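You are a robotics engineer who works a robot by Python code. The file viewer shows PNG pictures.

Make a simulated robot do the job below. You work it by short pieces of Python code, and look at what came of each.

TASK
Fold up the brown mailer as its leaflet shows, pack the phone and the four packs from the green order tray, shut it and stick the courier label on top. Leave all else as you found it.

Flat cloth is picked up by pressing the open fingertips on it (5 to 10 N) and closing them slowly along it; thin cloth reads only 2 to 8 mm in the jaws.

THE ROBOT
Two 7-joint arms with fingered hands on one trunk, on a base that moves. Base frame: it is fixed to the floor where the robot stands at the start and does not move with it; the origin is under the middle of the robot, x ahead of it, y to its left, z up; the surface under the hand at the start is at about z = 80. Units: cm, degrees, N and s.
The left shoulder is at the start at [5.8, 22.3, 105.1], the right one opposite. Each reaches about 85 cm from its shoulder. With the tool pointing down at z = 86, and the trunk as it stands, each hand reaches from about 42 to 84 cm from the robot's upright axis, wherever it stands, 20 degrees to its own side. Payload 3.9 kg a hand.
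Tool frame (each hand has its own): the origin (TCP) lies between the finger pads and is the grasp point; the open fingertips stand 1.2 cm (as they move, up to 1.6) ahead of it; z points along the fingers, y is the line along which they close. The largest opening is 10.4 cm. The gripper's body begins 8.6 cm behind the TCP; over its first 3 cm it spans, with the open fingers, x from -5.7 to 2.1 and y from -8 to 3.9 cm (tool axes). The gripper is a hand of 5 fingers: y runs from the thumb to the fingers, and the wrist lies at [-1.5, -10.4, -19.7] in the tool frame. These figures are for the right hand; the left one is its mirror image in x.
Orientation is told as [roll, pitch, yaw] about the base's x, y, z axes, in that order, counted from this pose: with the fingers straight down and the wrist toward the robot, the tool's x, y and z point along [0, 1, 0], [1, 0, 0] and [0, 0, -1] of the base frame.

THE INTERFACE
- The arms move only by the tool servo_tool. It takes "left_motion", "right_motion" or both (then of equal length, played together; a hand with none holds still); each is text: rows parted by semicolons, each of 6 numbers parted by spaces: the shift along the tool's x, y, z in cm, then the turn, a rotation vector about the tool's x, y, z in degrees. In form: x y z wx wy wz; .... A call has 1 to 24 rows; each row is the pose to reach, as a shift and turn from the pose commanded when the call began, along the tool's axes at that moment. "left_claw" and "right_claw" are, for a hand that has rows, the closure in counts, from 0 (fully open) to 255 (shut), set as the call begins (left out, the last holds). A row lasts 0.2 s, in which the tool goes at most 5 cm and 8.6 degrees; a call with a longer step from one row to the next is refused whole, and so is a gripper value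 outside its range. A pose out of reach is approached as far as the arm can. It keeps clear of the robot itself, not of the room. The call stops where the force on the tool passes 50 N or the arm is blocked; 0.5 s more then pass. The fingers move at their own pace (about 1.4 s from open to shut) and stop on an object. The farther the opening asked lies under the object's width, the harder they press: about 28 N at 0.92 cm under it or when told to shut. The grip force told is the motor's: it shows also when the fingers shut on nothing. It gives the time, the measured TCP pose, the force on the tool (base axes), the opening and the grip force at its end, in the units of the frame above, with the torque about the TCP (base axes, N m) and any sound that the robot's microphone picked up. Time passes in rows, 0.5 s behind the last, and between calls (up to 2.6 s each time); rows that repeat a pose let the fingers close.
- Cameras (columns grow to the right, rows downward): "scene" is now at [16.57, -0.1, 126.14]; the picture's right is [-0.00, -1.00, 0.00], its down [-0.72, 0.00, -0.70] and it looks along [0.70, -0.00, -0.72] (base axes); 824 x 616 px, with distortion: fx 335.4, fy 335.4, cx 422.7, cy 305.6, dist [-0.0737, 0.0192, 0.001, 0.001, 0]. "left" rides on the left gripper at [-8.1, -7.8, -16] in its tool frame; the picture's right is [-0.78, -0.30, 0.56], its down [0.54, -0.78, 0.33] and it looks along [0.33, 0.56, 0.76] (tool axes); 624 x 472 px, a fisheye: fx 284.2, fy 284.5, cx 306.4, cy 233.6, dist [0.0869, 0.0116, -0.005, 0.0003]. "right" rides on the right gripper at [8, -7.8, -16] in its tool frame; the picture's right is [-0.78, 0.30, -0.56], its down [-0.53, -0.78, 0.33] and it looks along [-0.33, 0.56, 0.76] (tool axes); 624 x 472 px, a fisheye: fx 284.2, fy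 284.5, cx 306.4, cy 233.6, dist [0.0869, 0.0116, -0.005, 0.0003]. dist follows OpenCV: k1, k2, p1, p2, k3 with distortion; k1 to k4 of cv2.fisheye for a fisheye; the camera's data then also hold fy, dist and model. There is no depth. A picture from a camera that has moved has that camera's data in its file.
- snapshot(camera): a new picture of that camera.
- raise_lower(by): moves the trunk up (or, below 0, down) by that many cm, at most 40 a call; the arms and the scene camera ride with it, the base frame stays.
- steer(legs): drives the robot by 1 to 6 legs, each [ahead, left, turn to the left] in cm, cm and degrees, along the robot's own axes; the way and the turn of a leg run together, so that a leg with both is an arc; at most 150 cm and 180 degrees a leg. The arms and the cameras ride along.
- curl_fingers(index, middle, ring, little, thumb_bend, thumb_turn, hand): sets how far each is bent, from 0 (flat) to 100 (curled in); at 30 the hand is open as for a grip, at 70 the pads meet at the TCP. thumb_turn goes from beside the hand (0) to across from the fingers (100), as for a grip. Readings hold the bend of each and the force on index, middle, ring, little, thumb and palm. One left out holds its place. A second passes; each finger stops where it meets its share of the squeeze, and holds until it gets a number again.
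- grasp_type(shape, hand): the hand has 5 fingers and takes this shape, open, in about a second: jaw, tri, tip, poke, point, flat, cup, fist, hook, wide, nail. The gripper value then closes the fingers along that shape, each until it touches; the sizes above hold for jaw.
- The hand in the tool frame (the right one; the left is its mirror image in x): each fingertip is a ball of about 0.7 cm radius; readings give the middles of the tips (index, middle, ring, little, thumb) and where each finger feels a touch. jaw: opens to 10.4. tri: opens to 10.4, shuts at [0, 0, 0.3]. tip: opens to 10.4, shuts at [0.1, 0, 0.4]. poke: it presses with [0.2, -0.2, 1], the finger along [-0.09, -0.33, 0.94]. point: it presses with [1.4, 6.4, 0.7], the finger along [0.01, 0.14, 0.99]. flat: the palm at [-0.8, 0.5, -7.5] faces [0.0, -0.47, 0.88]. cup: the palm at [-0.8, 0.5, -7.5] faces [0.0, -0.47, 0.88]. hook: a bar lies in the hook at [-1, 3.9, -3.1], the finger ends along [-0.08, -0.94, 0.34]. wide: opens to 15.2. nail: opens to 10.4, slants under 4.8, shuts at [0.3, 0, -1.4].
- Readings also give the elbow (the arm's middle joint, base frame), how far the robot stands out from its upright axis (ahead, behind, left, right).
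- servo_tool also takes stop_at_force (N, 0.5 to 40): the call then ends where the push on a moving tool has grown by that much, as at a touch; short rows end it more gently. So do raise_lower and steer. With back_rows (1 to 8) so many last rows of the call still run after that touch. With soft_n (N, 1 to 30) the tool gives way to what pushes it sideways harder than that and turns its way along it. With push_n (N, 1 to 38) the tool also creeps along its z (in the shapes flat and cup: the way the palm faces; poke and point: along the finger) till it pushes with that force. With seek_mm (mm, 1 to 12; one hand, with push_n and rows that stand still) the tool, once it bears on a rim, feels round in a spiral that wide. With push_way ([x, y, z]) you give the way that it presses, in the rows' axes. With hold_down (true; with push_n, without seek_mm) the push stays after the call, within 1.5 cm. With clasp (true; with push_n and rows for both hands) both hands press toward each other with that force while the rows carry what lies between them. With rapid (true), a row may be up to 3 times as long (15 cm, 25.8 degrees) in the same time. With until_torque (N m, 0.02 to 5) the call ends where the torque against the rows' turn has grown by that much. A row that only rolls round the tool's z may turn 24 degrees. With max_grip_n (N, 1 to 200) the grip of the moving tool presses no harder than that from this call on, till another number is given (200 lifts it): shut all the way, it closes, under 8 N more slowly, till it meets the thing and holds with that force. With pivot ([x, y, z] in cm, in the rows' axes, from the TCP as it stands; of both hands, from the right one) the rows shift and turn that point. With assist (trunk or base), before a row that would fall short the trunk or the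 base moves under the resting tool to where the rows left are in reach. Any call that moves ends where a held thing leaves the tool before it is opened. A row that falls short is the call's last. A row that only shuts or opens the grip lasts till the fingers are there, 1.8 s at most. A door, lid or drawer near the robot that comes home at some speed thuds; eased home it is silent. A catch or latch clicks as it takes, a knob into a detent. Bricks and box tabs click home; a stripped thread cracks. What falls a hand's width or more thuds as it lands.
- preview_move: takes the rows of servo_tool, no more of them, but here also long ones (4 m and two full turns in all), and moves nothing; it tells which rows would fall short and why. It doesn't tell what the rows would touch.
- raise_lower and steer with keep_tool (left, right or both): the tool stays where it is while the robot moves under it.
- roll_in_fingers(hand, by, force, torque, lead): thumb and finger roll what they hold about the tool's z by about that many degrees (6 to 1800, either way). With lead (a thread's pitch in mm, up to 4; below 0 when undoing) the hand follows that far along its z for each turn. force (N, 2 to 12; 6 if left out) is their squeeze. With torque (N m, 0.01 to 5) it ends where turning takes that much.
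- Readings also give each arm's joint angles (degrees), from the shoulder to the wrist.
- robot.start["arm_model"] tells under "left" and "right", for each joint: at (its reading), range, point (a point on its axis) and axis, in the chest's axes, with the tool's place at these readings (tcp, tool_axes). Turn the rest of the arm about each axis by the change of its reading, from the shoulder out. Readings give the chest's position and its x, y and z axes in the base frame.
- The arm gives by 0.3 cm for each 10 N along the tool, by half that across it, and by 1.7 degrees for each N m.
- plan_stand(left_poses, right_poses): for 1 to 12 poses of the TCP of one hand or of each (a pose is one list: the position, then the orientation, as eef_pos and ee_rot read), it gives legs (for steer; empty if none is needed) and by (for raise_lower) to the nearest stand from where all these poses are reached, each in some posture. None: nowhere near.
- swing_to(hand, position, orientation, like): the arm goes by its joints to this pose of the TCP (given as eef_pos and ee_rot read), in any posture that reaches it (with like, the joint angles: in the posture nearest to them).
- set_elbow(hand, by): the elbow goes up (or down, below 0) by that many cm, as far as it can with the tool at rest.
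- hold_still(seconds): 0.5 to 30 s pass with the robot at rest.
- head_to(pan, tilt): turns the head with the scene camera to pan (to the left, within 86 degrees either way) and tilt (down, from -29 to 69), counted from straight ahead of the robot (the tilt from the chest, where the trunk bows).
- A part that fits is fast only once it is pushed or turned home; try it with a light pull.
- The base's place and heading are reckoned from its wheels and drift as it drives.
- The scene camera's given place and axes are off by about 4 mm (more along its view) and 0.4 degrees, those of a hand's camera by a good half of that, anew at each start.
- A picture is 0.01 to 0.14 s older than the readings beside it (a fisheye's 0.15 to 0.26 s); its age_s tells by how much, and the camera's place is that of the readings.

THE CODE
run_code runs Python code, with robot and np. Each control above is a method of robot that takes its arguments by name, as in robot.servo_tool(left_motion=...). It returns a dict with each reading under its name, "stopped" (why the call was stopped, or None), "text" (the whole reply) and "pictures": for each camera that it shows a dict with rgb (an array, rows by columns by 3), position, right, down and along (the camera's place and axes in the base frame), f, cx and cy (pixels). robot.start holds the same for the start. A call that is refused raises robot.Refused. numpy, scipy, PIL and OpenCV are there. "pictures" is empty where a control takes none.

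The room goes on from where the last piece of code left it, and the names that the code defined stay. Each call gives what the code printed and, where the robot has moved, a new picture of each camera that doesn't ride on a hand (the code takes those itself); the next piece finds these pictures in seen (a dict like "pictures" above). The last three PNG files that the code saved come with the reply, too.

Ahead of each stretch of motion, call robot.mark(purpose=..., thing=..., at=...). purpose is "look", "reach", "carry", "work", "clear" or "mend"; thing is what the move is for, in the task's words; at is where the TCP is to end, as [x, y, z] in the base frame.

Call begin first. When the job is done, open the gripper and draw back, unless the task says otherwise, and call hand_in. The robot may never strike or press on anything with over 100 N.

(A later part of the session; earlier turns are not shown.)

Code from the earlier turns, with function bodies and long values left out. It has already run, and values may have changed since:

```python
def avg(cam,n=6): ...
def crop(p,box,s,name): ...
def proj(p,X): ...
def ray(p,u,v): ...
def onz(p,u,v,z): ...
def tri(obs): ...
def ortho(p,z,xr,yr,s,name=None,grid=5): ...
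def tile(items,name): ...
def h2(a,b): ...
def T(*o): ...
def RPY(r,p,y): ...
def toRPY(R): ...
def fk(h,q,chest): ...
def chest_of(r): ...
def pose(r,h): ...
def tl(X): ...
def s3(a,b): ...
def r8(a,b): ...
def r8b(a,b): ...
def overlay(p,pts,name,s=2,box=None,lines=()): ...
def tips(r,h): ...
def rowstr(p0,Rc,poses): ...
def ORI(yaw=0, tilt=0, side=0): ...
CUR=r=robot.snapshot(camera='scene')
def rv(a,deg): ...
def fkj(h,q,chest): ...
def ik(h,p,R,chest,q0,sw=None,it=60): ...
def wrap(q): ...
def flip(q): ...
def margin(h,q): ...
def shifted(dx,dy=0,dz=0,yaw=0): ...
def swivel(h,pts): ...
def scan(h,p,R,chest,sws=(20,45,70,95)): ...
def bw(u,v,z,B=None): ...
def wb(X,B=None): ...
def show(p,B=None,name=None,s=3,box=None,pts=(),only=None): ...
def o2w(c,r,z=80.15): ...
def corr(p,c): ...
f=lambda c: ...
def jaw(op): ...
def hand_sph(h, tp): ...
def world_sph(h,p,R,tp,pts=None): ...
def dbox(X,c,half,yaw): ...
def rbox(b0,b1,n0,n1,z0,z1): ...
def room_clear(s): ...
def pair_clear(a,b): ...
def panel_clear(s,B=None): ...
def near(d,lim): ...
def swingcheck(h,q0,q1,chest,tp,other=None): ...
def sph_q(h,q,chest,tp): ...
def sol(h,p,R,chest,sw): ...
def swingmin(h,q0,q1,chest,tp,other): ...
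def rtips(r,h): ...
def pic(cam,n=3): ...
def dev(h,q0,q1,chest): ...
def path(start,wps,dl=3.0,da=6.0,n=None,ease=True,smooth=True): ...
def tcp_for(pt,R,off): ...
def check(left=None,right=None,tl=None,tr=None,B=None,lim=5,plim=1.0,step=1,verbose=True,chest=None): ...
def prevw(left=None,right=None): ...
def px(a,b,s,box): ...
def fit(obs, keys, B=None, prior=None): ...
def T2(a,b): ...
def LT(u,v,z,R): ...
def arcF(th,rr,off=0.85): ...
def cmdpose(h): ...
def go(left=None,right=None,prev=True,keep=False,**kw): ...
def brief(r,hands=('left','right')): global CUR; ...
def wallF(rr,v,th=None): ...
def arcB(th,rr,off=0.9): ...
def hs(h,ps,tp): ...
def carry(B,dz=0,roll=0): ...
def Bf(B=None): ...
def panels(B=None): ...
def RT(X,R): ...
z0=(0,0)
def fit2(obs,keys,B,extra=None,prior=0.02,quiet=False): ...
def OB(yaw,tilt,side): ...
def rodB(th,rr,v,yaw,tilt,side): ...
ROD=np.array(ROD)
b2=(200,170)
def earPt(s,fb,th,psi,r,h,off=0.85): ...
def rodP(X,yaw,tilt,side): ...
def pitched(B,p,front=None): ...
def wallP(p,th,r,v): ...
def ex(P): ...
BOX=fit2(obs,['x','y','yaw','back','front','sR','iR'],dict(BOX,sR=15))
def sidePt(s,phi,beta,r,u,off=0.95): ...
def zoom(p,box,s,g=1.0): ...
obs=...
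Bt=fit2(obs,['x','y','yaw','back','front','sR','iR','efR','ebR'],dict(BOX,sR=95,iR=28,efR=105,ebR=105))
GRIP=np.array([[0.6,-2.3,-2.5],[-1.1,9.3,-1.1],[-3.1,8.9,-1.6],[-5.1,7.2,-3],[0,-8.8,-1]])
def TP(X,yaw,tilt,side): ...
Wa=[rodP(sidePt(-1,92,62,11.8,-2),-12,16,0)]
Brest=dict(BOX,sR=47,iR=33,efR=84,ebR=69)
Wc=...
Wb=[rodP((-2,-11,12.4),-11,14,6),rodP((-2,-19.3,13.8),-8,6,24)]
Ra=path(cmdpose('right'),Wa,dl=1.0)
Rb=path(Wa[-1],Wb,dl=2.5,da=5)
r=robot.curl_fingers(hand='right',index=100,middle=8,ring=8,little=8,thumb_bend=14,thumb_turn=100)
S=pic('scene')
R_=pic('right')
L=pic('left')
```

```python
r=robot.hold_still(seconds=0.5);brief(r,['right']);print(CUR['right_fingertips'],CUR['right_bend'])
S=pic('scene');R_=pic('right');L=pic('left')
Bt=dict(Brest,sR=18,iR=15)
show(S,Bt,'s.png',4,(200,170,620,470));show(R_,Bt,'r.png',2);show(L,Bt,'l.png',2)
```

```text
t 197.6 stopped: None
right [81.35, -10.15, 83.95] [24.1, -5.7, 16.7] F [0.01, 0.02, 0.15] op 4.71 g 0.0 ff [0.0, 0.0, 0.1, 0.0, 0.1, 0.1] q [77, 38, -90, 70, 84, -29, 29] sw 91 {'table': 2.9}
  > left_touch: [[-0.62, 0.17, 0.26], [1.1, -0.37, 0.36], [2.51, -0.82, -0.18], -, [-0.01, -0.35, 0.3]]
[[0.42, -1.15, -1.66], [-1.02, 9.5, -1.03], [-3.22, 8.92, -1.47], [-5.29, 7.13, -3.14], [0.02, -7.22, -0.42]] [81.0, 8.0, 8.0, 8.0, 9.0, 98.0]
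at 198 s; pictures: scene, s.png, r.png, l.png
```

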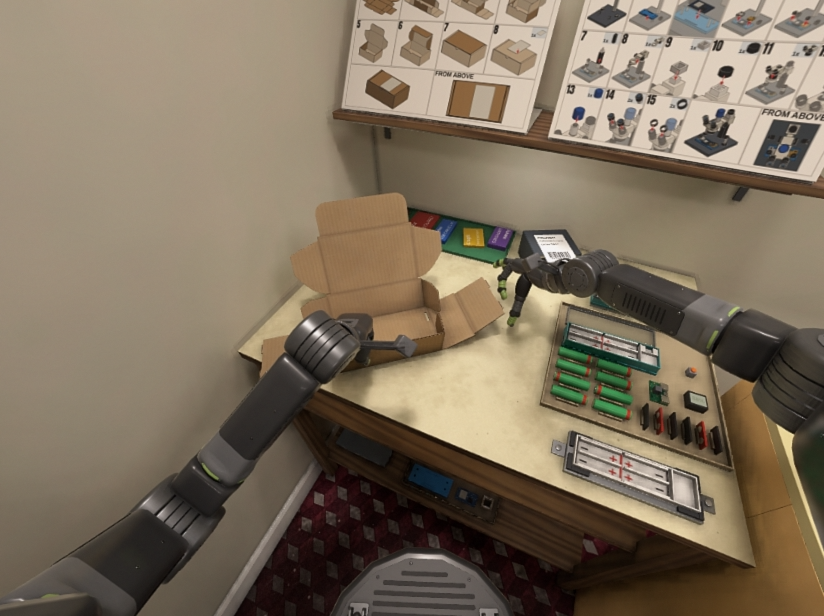

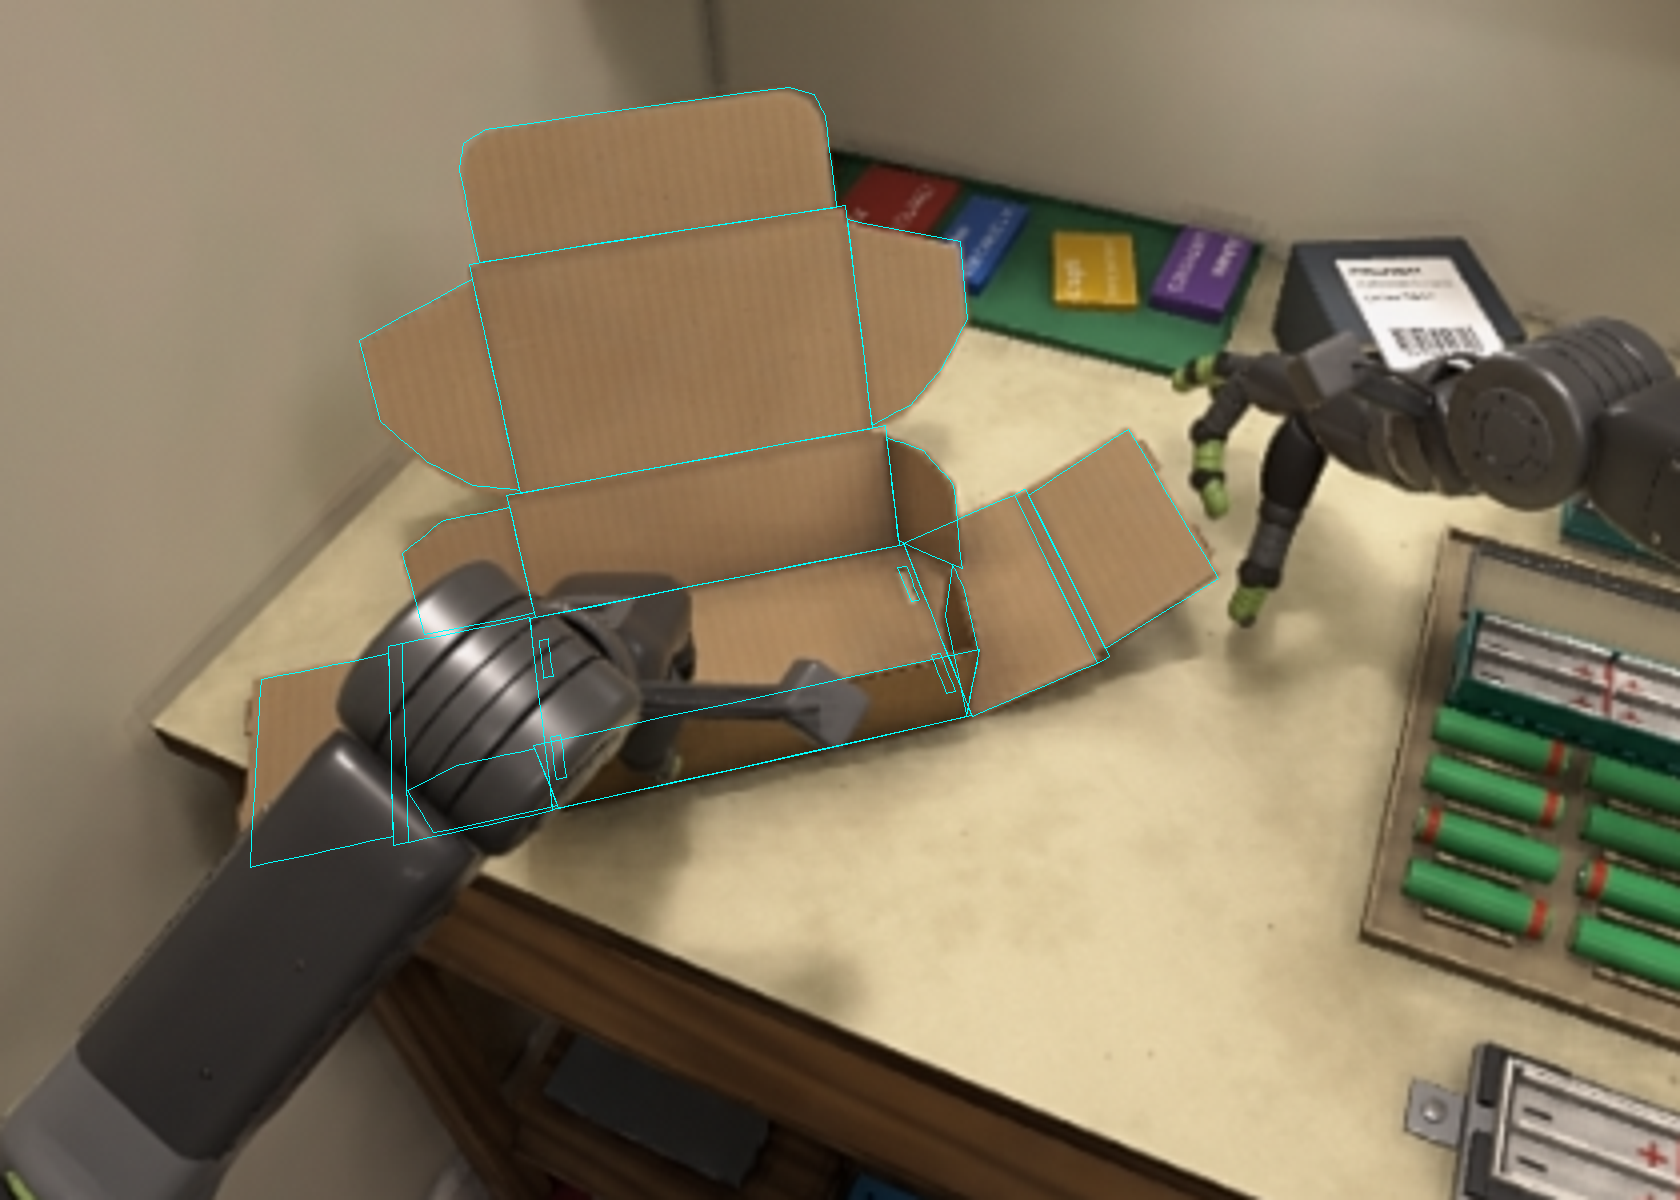

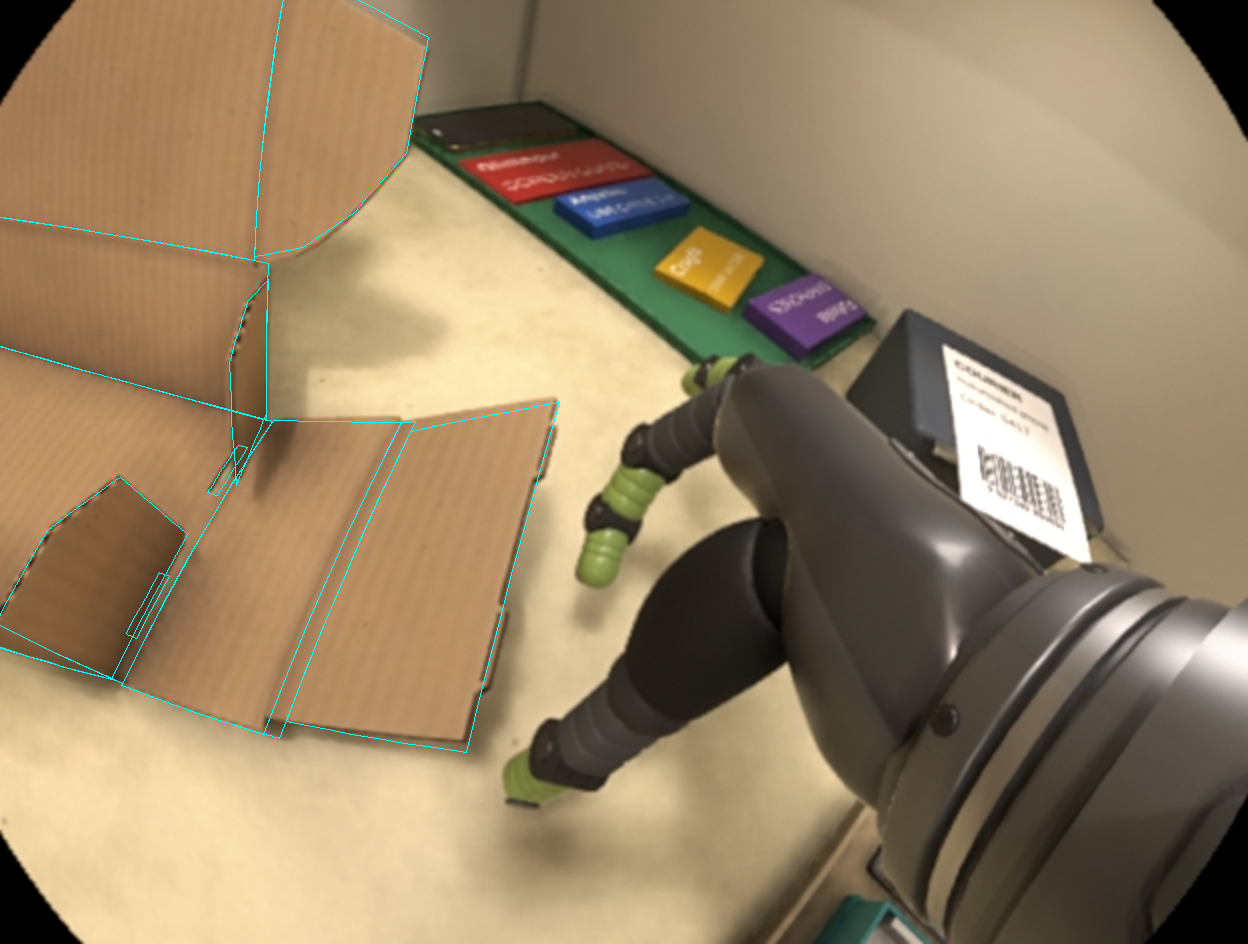

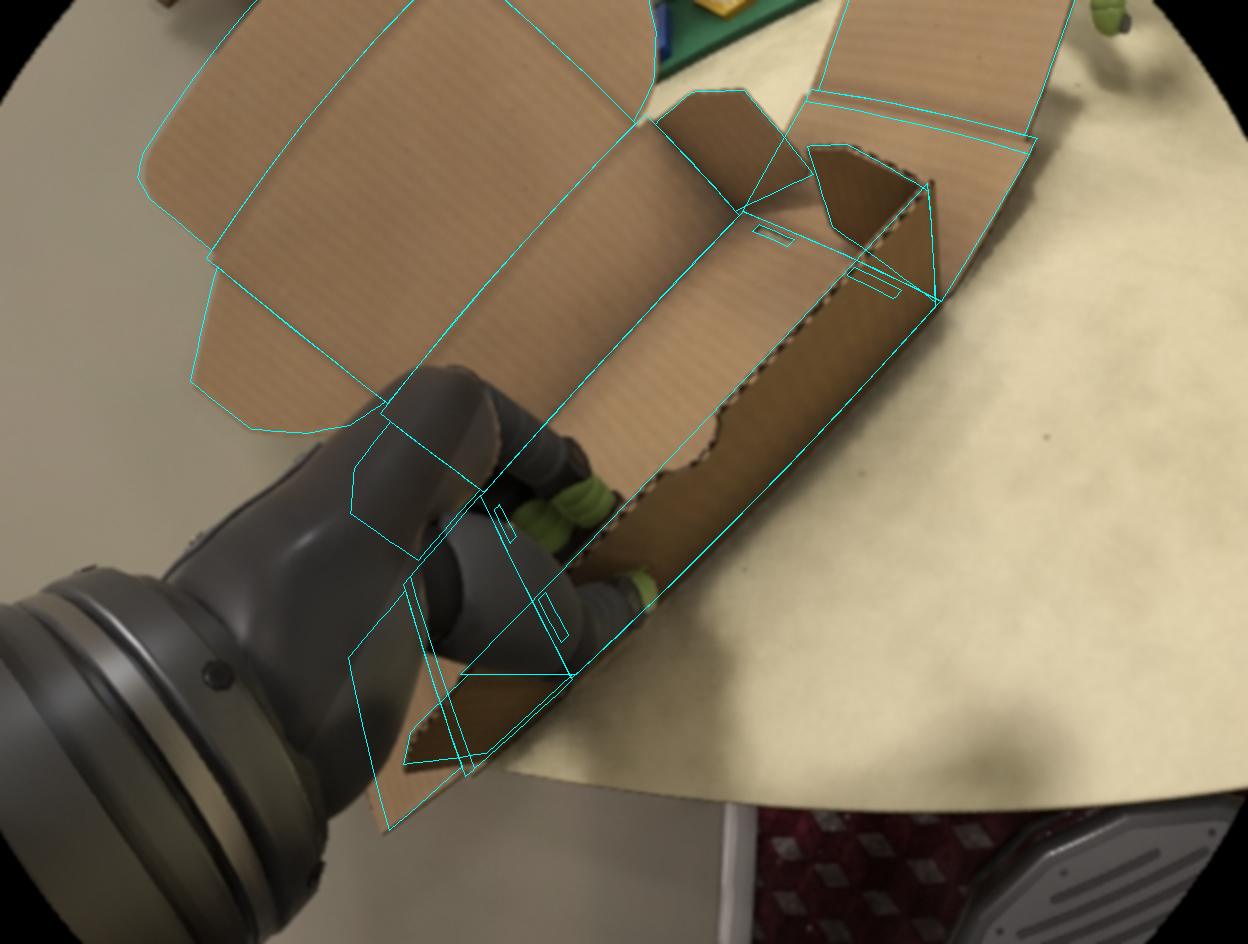

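```python
pr,Rr=pose(CUR,'right')
def ontool(p,uv,x,ps):
    o=ps[1].T@(np.array(p['position'])-ps[0]);d=ps[1].T@ray(p,*uv);return o+d*(x-o[0])/d[0]
for nm,a in [('PIP',(645,452)),('DIP',(612,518)),('tip',(597,568)),('PIPedge',(622,445)),('DIPedge',(585,512)),('tipedge',(577,570))]: print(nm,ontool(R_,px(*a,2,z0),0.55,(pr,Rr)).round(2))
for nm,a in [('T tip',(528,778)),('T IP',(565,755)),('T IP inner',(545,722)),('T mid inner',(600,688)),('T MCP inner',(640,625))]: print(nm,ontool(R_,px(*a,2,z0),0,(pr,Rr)).round(2))
GRIP=np.array(CUR['right_fingertips'])
Wc=[TP((-0.3,-25.3,3.1),-7,3,40),TP((-0.9,-22.5,2.9),-5,1,47),TP((-1,-18.5,3.4),-4,0,53),TP((-1,-14.5,4.3),-3,0,58),TP((-1,-11.0,4.7),-3,0,60)]
Bs=[dict(Brest,sR=a,iR=15,ebR=b) for a,b in [(18,69),(18,69),(30,69),(48,69),(78,85)]]
check(right=Wc,tr=GRIP,B=Bs,lim=3,plim=1.0)
```

```text
PIP [ 0.55  4.51 -1.04]
DIP [ 0.55  1.86 -0.31]
tip [ 0.55 -0.19 -0.52]
PIPedge [0.55 5.89 1.12]
DIPedge [0.55 2.94 2.16]
tipedge [0.55 0.06 0.92]
T tip [ 0.   -6.94  0.17]
T IP [ 0.   -6.09 -1.47]
T IP inner [ 0.   -5.18  0.37]
T mid inner [ 0.   -4.12 -2.13]
T MCP inner [ 0.   -2.31 -3.15]
0  r:[79.6 -9.5 83.1] {'table': 1.8}{} pair 24.5
1  r:[77.9 -7.2 82.9] {'table': 0.6}{'iR': (0.2, 3)} pair 24.4
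2  r:[76.1 -3.6 83.4] {'table': 0.4}{'iR': (0.2, 0)} pair 20.7
3  r:[74.4 -0.  84.3] {'table': 0.8}{'sR': (-0.6, 0), 'pR': (-0.8, 0), 'iR': (-0.6, 1)} pair 16.8
4  r:[72.9  3.2 84.7] {'table': 1.0}{'front': (0.2, 28), 'efR': (0.2, 28), 'sR': (-0.6, 0), 'pR': (-0.0, 2), 'iR': (0.5, 3)} pair 13.4
at 198 s; pictures: none, as the robot has not moved
```

```python
S=pic('scene',6)
zoom(S,(480,240,560,340),12,0.7).save('s.png')
for nm,a,b in [('PIP',(645,452),(1205,432)),('DIP',(612,518),(1208,478)),('tip',(597,568),(1215,499)),('Ttip',(528,778),(1245,603)),('TIP',(565,755),(1260,572))]:
    X,res=tri([(R_,*px(*a,2,z0)),(S,*px(*b,4,b2))]);print(nm,(Rr.T@(X-pr)).round(2),res)
print(proj(R_,tips(CUR,'right'))*2)
```

```text
PIP [ 1.77  2.32 -3.54] [0.11 0.11]
DIP [ 1.19  0.6  -1.97] [0.28 0.28]
tip [ 1.09 -0.95 -1.86] [0.16 0.16]
Ttip [ 0.31 -7.04 -0.67] [0.11 0.11]
TIP [ 0.35 -6.25 -2.36] [0.14 0.14]
[[609.68274649 589.23166611]
 [702.63437693 381.97518139]
 [743.76278609 417.22954247]
 [801.05570845 462.41337699]
 [532.14560511 788.58506033]]
at 198 s; pictures: s.png
```

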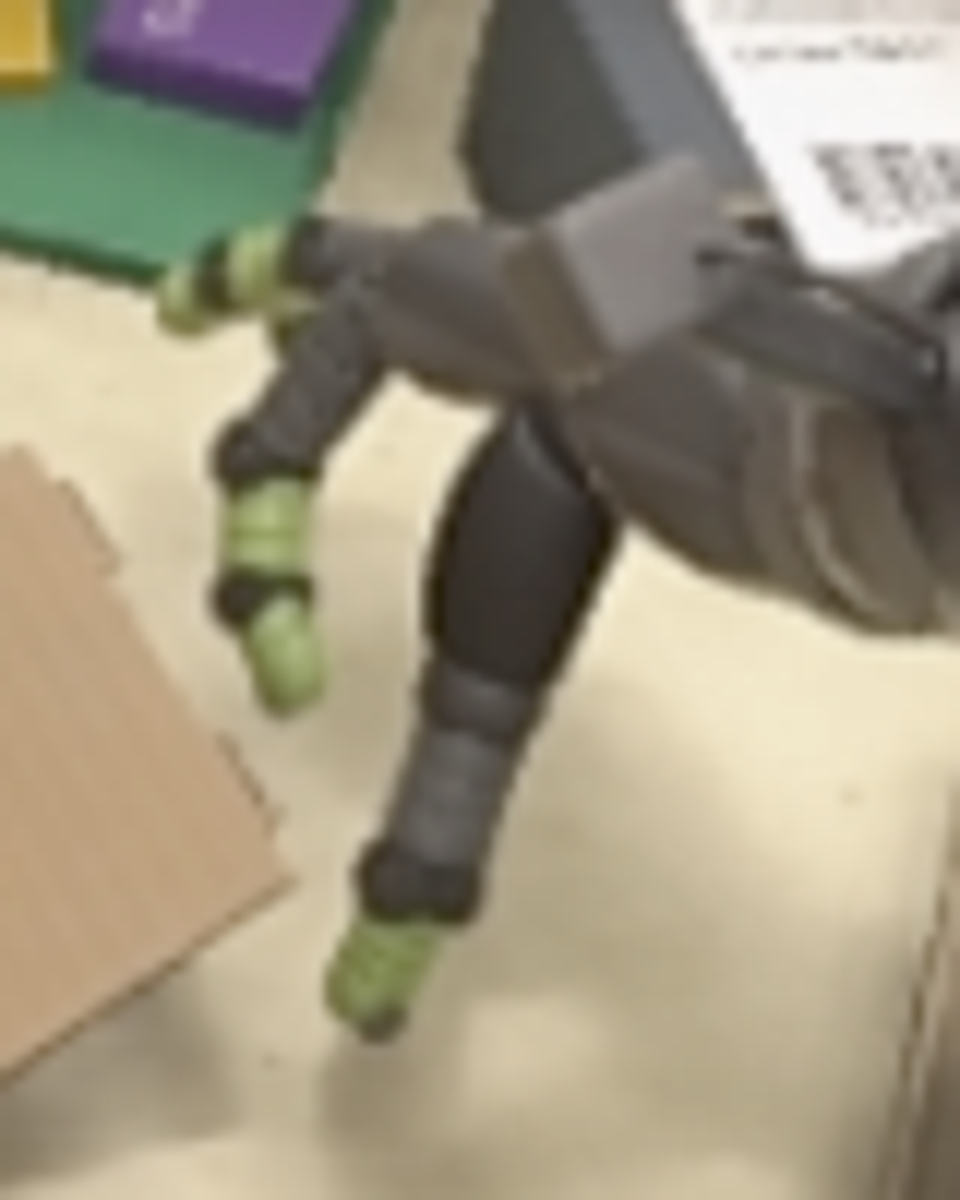

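```python
Wc=[TP((0.2,-25.4,3.2),-5,3,38),TP((-0.2,-22.5,3.0),-2,1,45),TP((-0.2,-18.5,3.4),1,0,49),TP((-0.2,-14.5,4.1),3,0,52),TP((-0.2,-10.8,4.5),3,0,52),TP((-1.1,-10.1,4.5),-6,0,52)]
Bs=[dict(Brest,sR=a,iR=15,ebR=b) for a,b in [(18,69),(18,69),(30,69),(48,69),(81,85),(88,90)]]
check(right=Wc,tr=GRIP,B=Bs,lim=2,plim=0.6)
Rp=path(pose(CUR,'right'),Wc[:5],dl=1.6,da=5);print(len(Rp))
robot.mark(purpose='work',thing='brown mailer (raise the right side wall and grip that end)',at=Wc[-1][0].round(1).tolist())
r=go(right=Rp);brief(r,['left'])
S=pic('scene');R_=pic('right');L=pic('left')
show(S,Bs[4],'s.png',4,(200,170,620,470));show(R_,Bs[4],'r.png',2);show(L,Bs[4],'l.png',2)
print([wb(t).round(1) for t in tips(CUR,'right')],CUR['right_bend'])
```

```text
0  r:[80.1 -9.4 83.2] {}{} pair 24.6
1  r:[78.5 -6.9 83. ] {'table': 0.9}{'iR': (-0.1, 3)} pair 24.5
2  r:[76.8 -3.3 83.4] {'table': 0.8}{'iR': (-0.3, 6)} pair 21.2
3  r:[75.1  0.3 84.1] {'table': 1.2}{'sR': (-0.6, 0), 'pR': (-0.8, 1), 'iR': (-0.8, 2)} pair 17.4
4  r:[73.5  3.7 84.5] {'table': 1.6}{'front': (0.2, 28), 'efR': (0.0, 0), 'sR': (-0.6, 0), 'pR': (-0.1, 2), 'iR': (0.3, 3)} pair 13.7
5  r:[72.4  3.9 84.5] {'table': 1.6}{'front': (-0.3, 29), 'efR': (-0.8, 0), 'sR': (-0.8, 0), 'pR': (0.2, 2)} pair 12.2
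15
t 201.1 stopped: None
right [73.54, 3.55, 84.55] [51.8, -0.1, 28.4] F [-0.4, -2.9, -1.1] op 6.95 g 2.0 ff [0.0, 0.0, 0.0, 0.0, 3.3, 0.0] q [66, 27, -75, 64, 118, -36, 3] sw 75 {'table': 1.6}
  > left_touch: [[-0.57, 0.24, 0.32], [1.0, -0.31, 0.38], [2.47, -0.8, -0.12], -, [0.07, -0.37, 0.19]]
  > right_touch: [-, -, -, -, [0.45, -6.38, -0.28]]
t 201.1 stopped: None
left [60.74, 14.89, 84.03] [-0.2, -4.8, 9.0] F [-1.9, -0.5, 16.2] op 0.11 g 28.2 ff [21.7, 6.1, 1.6, 0.0, 27.8, 0.1] q [30, 20, -35, 118, 6, -94, 41] sw 33 {'table': 2.9}
  > left_touch: [[-0.57, 0.24, 0.32], [1.0, -0.31, 0.38], [2.47, -0.8, -0.12], -, [0.07, -0.37, 0.19]]
  > right_touch: [-, -, -, -, [0.45, -6.38, -0.28]]
[array([ -0.6, -15.2,   8.4]), array([  9.3, -11.8,   4.4]), array([  8.9, -13.5,   3.1]), array([  7.2, -16.3,   2.3]), array([ -7.2, -11.4,   5. ])] [100.0, 8.0, 8.0, 8.0, 14.0, 99.0]
at 201 s; pictures: scene, s.png, r.png, l.png
```

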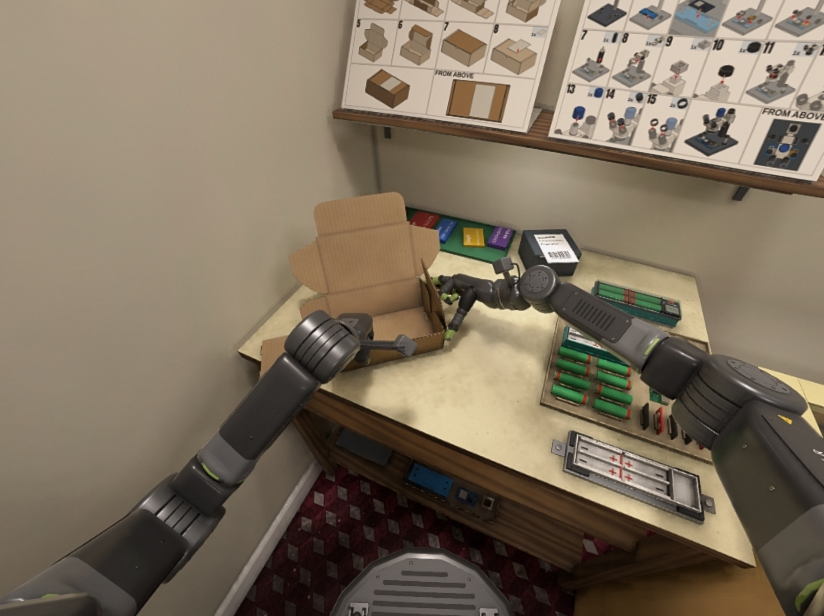

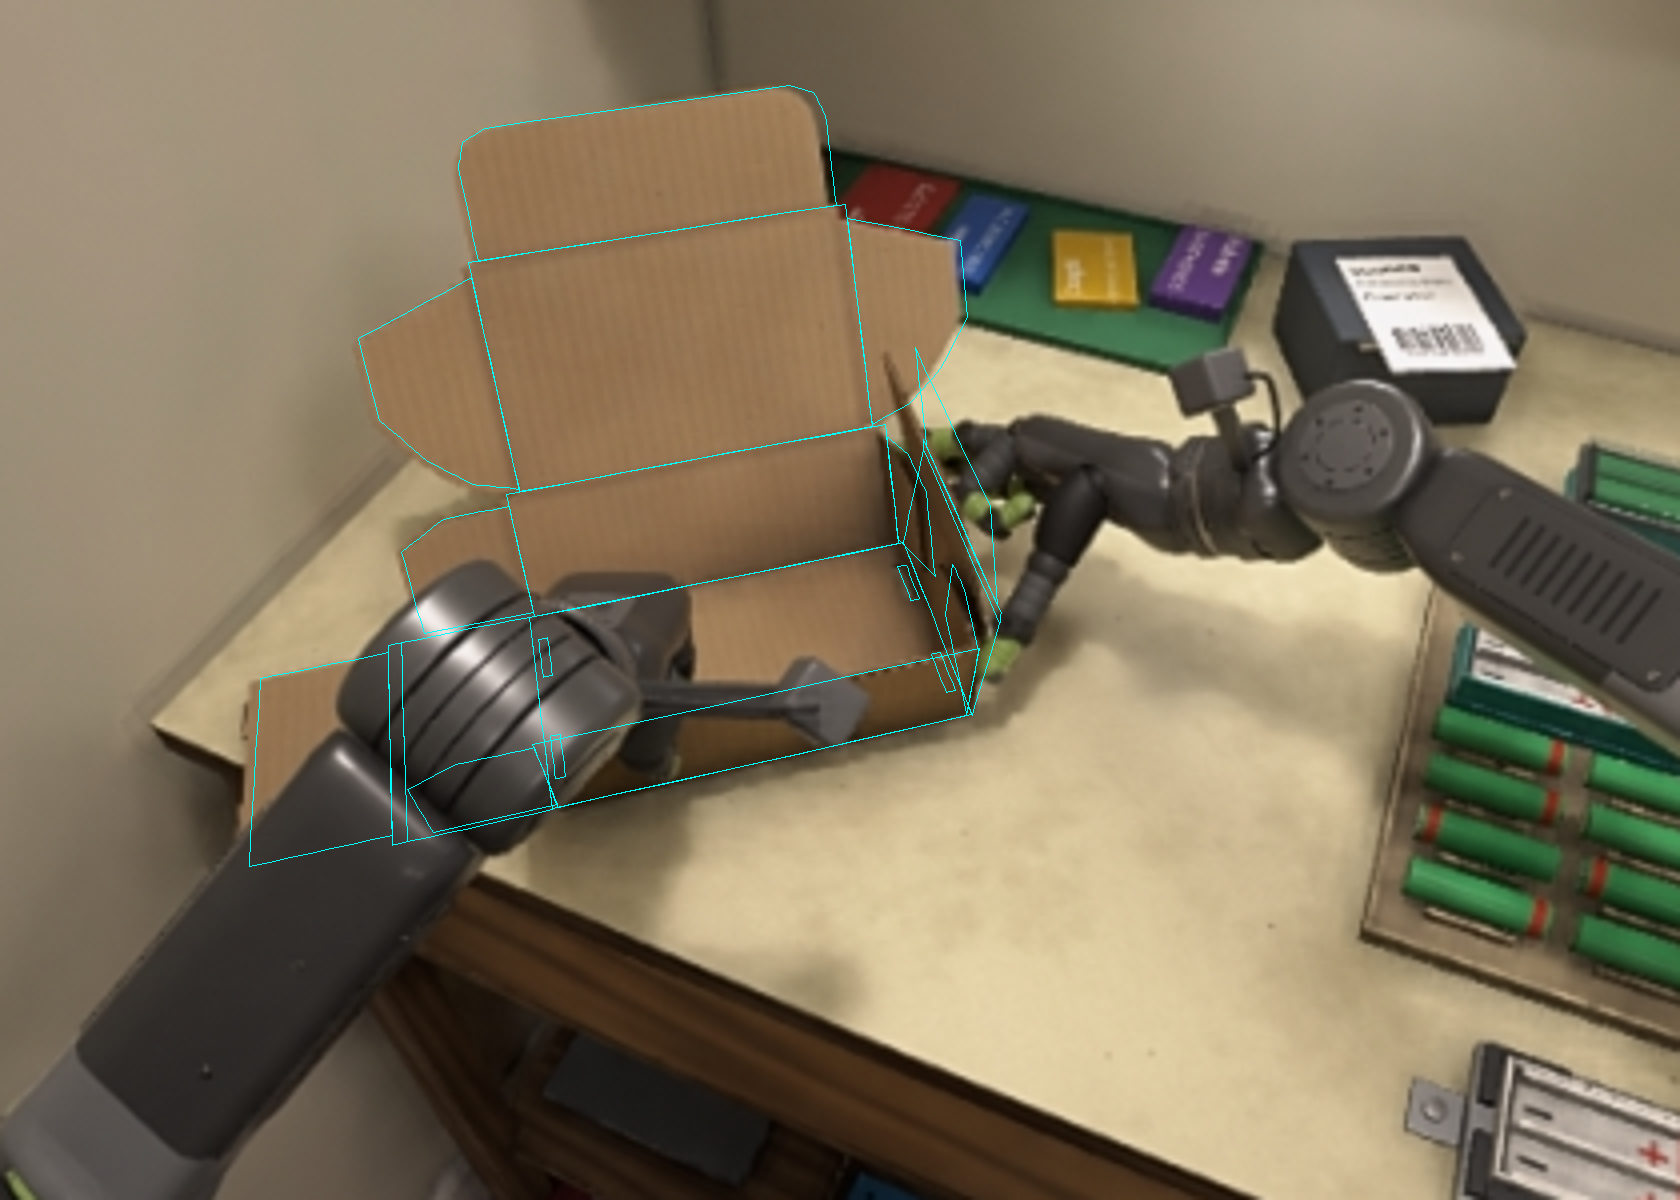

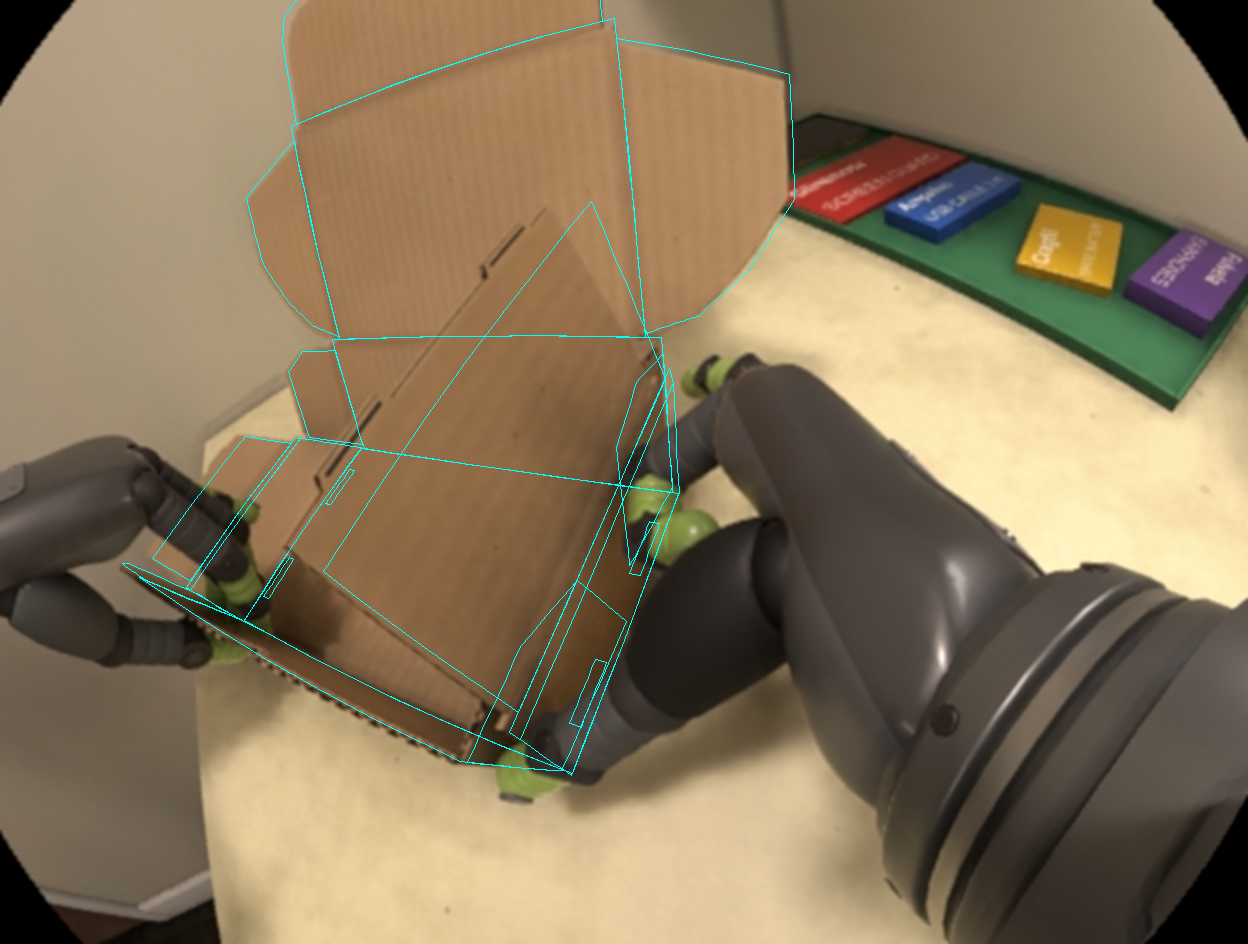

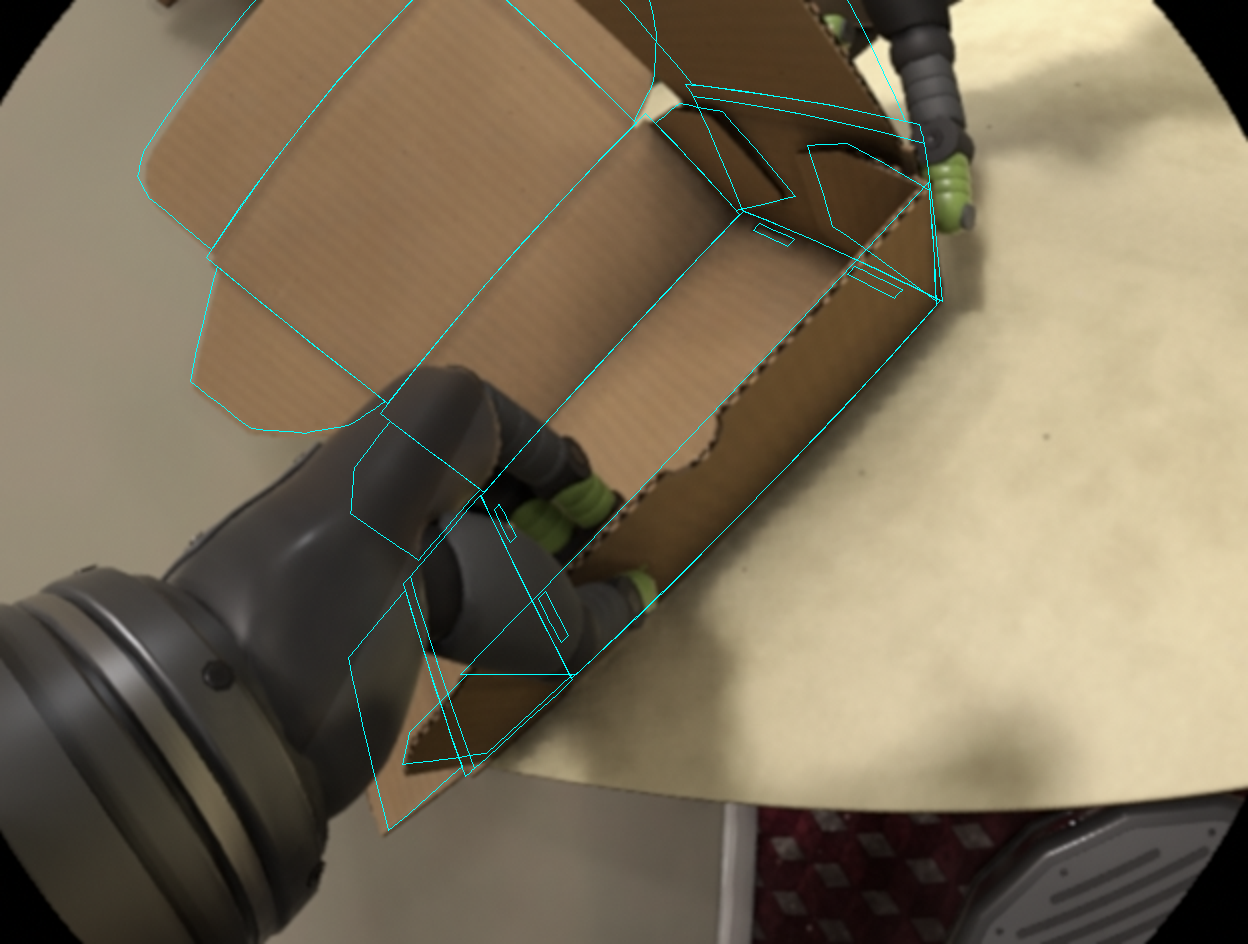

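```python
obs=[(S,px(355,346,4,b2),'wingL',4),(S,px(955,242,4,b2),'wingR',4),(S,px(251,681,4,b2),'iL',2),(R_,px(785,81,2,z0),'wingR',4),(R_,px(245,200,2,z0),'wingL',4),(R_,px(545,208,2,z0),'iR',2),(R_,px(285,548,2,z0),'iR',3),(R_,px(462,760,2,z0),'front',3),(L,px(192,384,2,z0),'wingL',4),(L,px(386,835,2,z0),'iL',3),(L,px(406,772,2,z0),'efL',2),(L,px(928,182,2,z0),'front',3),(R_,px(237,436,2,z0),'iL',2)]
BOX=fit2(obs,['x','y','yaw','back','front','sR','iR'],dict(BOX,sR=88,iR=15))
GRIP=np.array(CUR['right_fingertips'])
G=TP((-0.35,-9.45,4.9),3.5,0,65)
Rp=path(cmdpose('right'),[G],dl=0.5,da=2.5)
pl,Rl=cmdpose('left');du=bw(1,0,0)-bw(0,0,0);dv=bw(0,1,0)-bw(0,0,0)
Lg=(pl+0.6*du,rv(dv,6)@Rl);print(toRPY(Lg[1]),wb(pose(CUR,'left')[0]))
Lp=path((pl,Rl),[Lg],n=3)
check(right=[G],tr=GRIP,B=dict(BOX,front=89,sR=90),lim=2.5,plim=0.5);print([wb(G[0]+G[1]@t).round(1) for t in GRIP],len(Rp))
```

```text
{'x': 69.12, 'y': 13.64, 'yaw': 25.92, 'back': 65.45, 'front': 78.76, 'sR': 84.44, 'iR': 20.14} res [[-0.2, -1.4], [-0.6, -1.1], [1.6, 0.6], [-0.4, -3.2], [1.0, -0.4], [0.3, 0.1], [-0.3, 0.1], [-0.1, 0.4], [-0.7, 0.6], [2.1, 0.4], [-0.4, -0.7], [-0.1, 0.2], [2.7, 1.3]]
[-1.98350804  1.00890373  8.88911359] [-6.9906213   4.78728669  4.03      ]
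0  r:[72.9  5.  84.9] {'table': 0.7}{'front': (-0.4, 29), 'back': (-0.2, 8), 'efR': (-0.4, 29), 'ebR': (-0.3, 8), 'sR': (-0.6, 29), 'pR': (0.4, 30)} pair 12.2
[array([ -0.6, -14.5,   7.7]), array([  9.2, -10.2,   4.4]), array([  8.7, -11.6,   2.8]), array([  7.1, -14.1,   1.4]), array([ -7.3, -10. ,   5.3])] 7
at 201 s; pictures: none, as the robot has not moved
```

```python
Lg=(pl+0.7*du,rv(dv,6)@Rl);Lp=path((pl,Rl),[Lg],n=3)
robot.mark(purpose='work',thing='brown mailer (hold its walls upright)',at=G[0].round(1).tolist())
r=go(left=Lp,right=Rp)
print([wb(t).round(1) for t in tips(CUR,'right')],CUR['right_bend'])
S=pic('scene');R_=pic('right');L=pic('left')
Bt=dict(BOX,front=88,sR=89,efR=90,ebR=90)
show(S,Bt,'s.png',4,(200,170,620,470));show(R_,Bt,'r.png',2);show(L,Bt,'l.png',2)
```

```text
t 203.0 stopped: None
left [61.39, 15.44, 84.11] [-1.6, 1.1, 9.4] F [-3.3, 6.7, 18.2] op 0.17 g 28.0 ff [23.2, 6.3, 0.4, 0.0, 29.1, 0.0] q [32, 19, -32, 114, 13, -97, 39] sw 32 {}
right [72.92, 4.82, 84.89] [64.8, 0.1, 29.1] F [1.1, -7.2, 0.7] op 7.05 g 4.0 ff [0.1, 1.7, 0.0, 0.0, 5.2, 0.0] q [59, 22, -64, 56, 128, -43, -8] sw 65 {'table': 0.7}
  > left_touch: [[-1.06, 0.18, 0.3], [0.58, -0.29, 0.42], [2.46, -1.02, -0.14], -, [-0.38, -0.37, 0.17]]
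  > right_touch: [-, [-0.82, 9.16, -0.89], -, -, [1.05, -6.0, -1.37]]
[array([ -0.8, -14.6,   7.7]), array([  9.2, -10.6,   4.3]), array([  8.6, -11.8,   2.7]), array([  7. , -14.3,   1.4]), array([-7.5, -9.9,  5.9])] [100.0, 8.0, 8.0, 8.0, 19.0, 93.0]
at 203 s; pictures: scene, s.png, r.png, l.png
```

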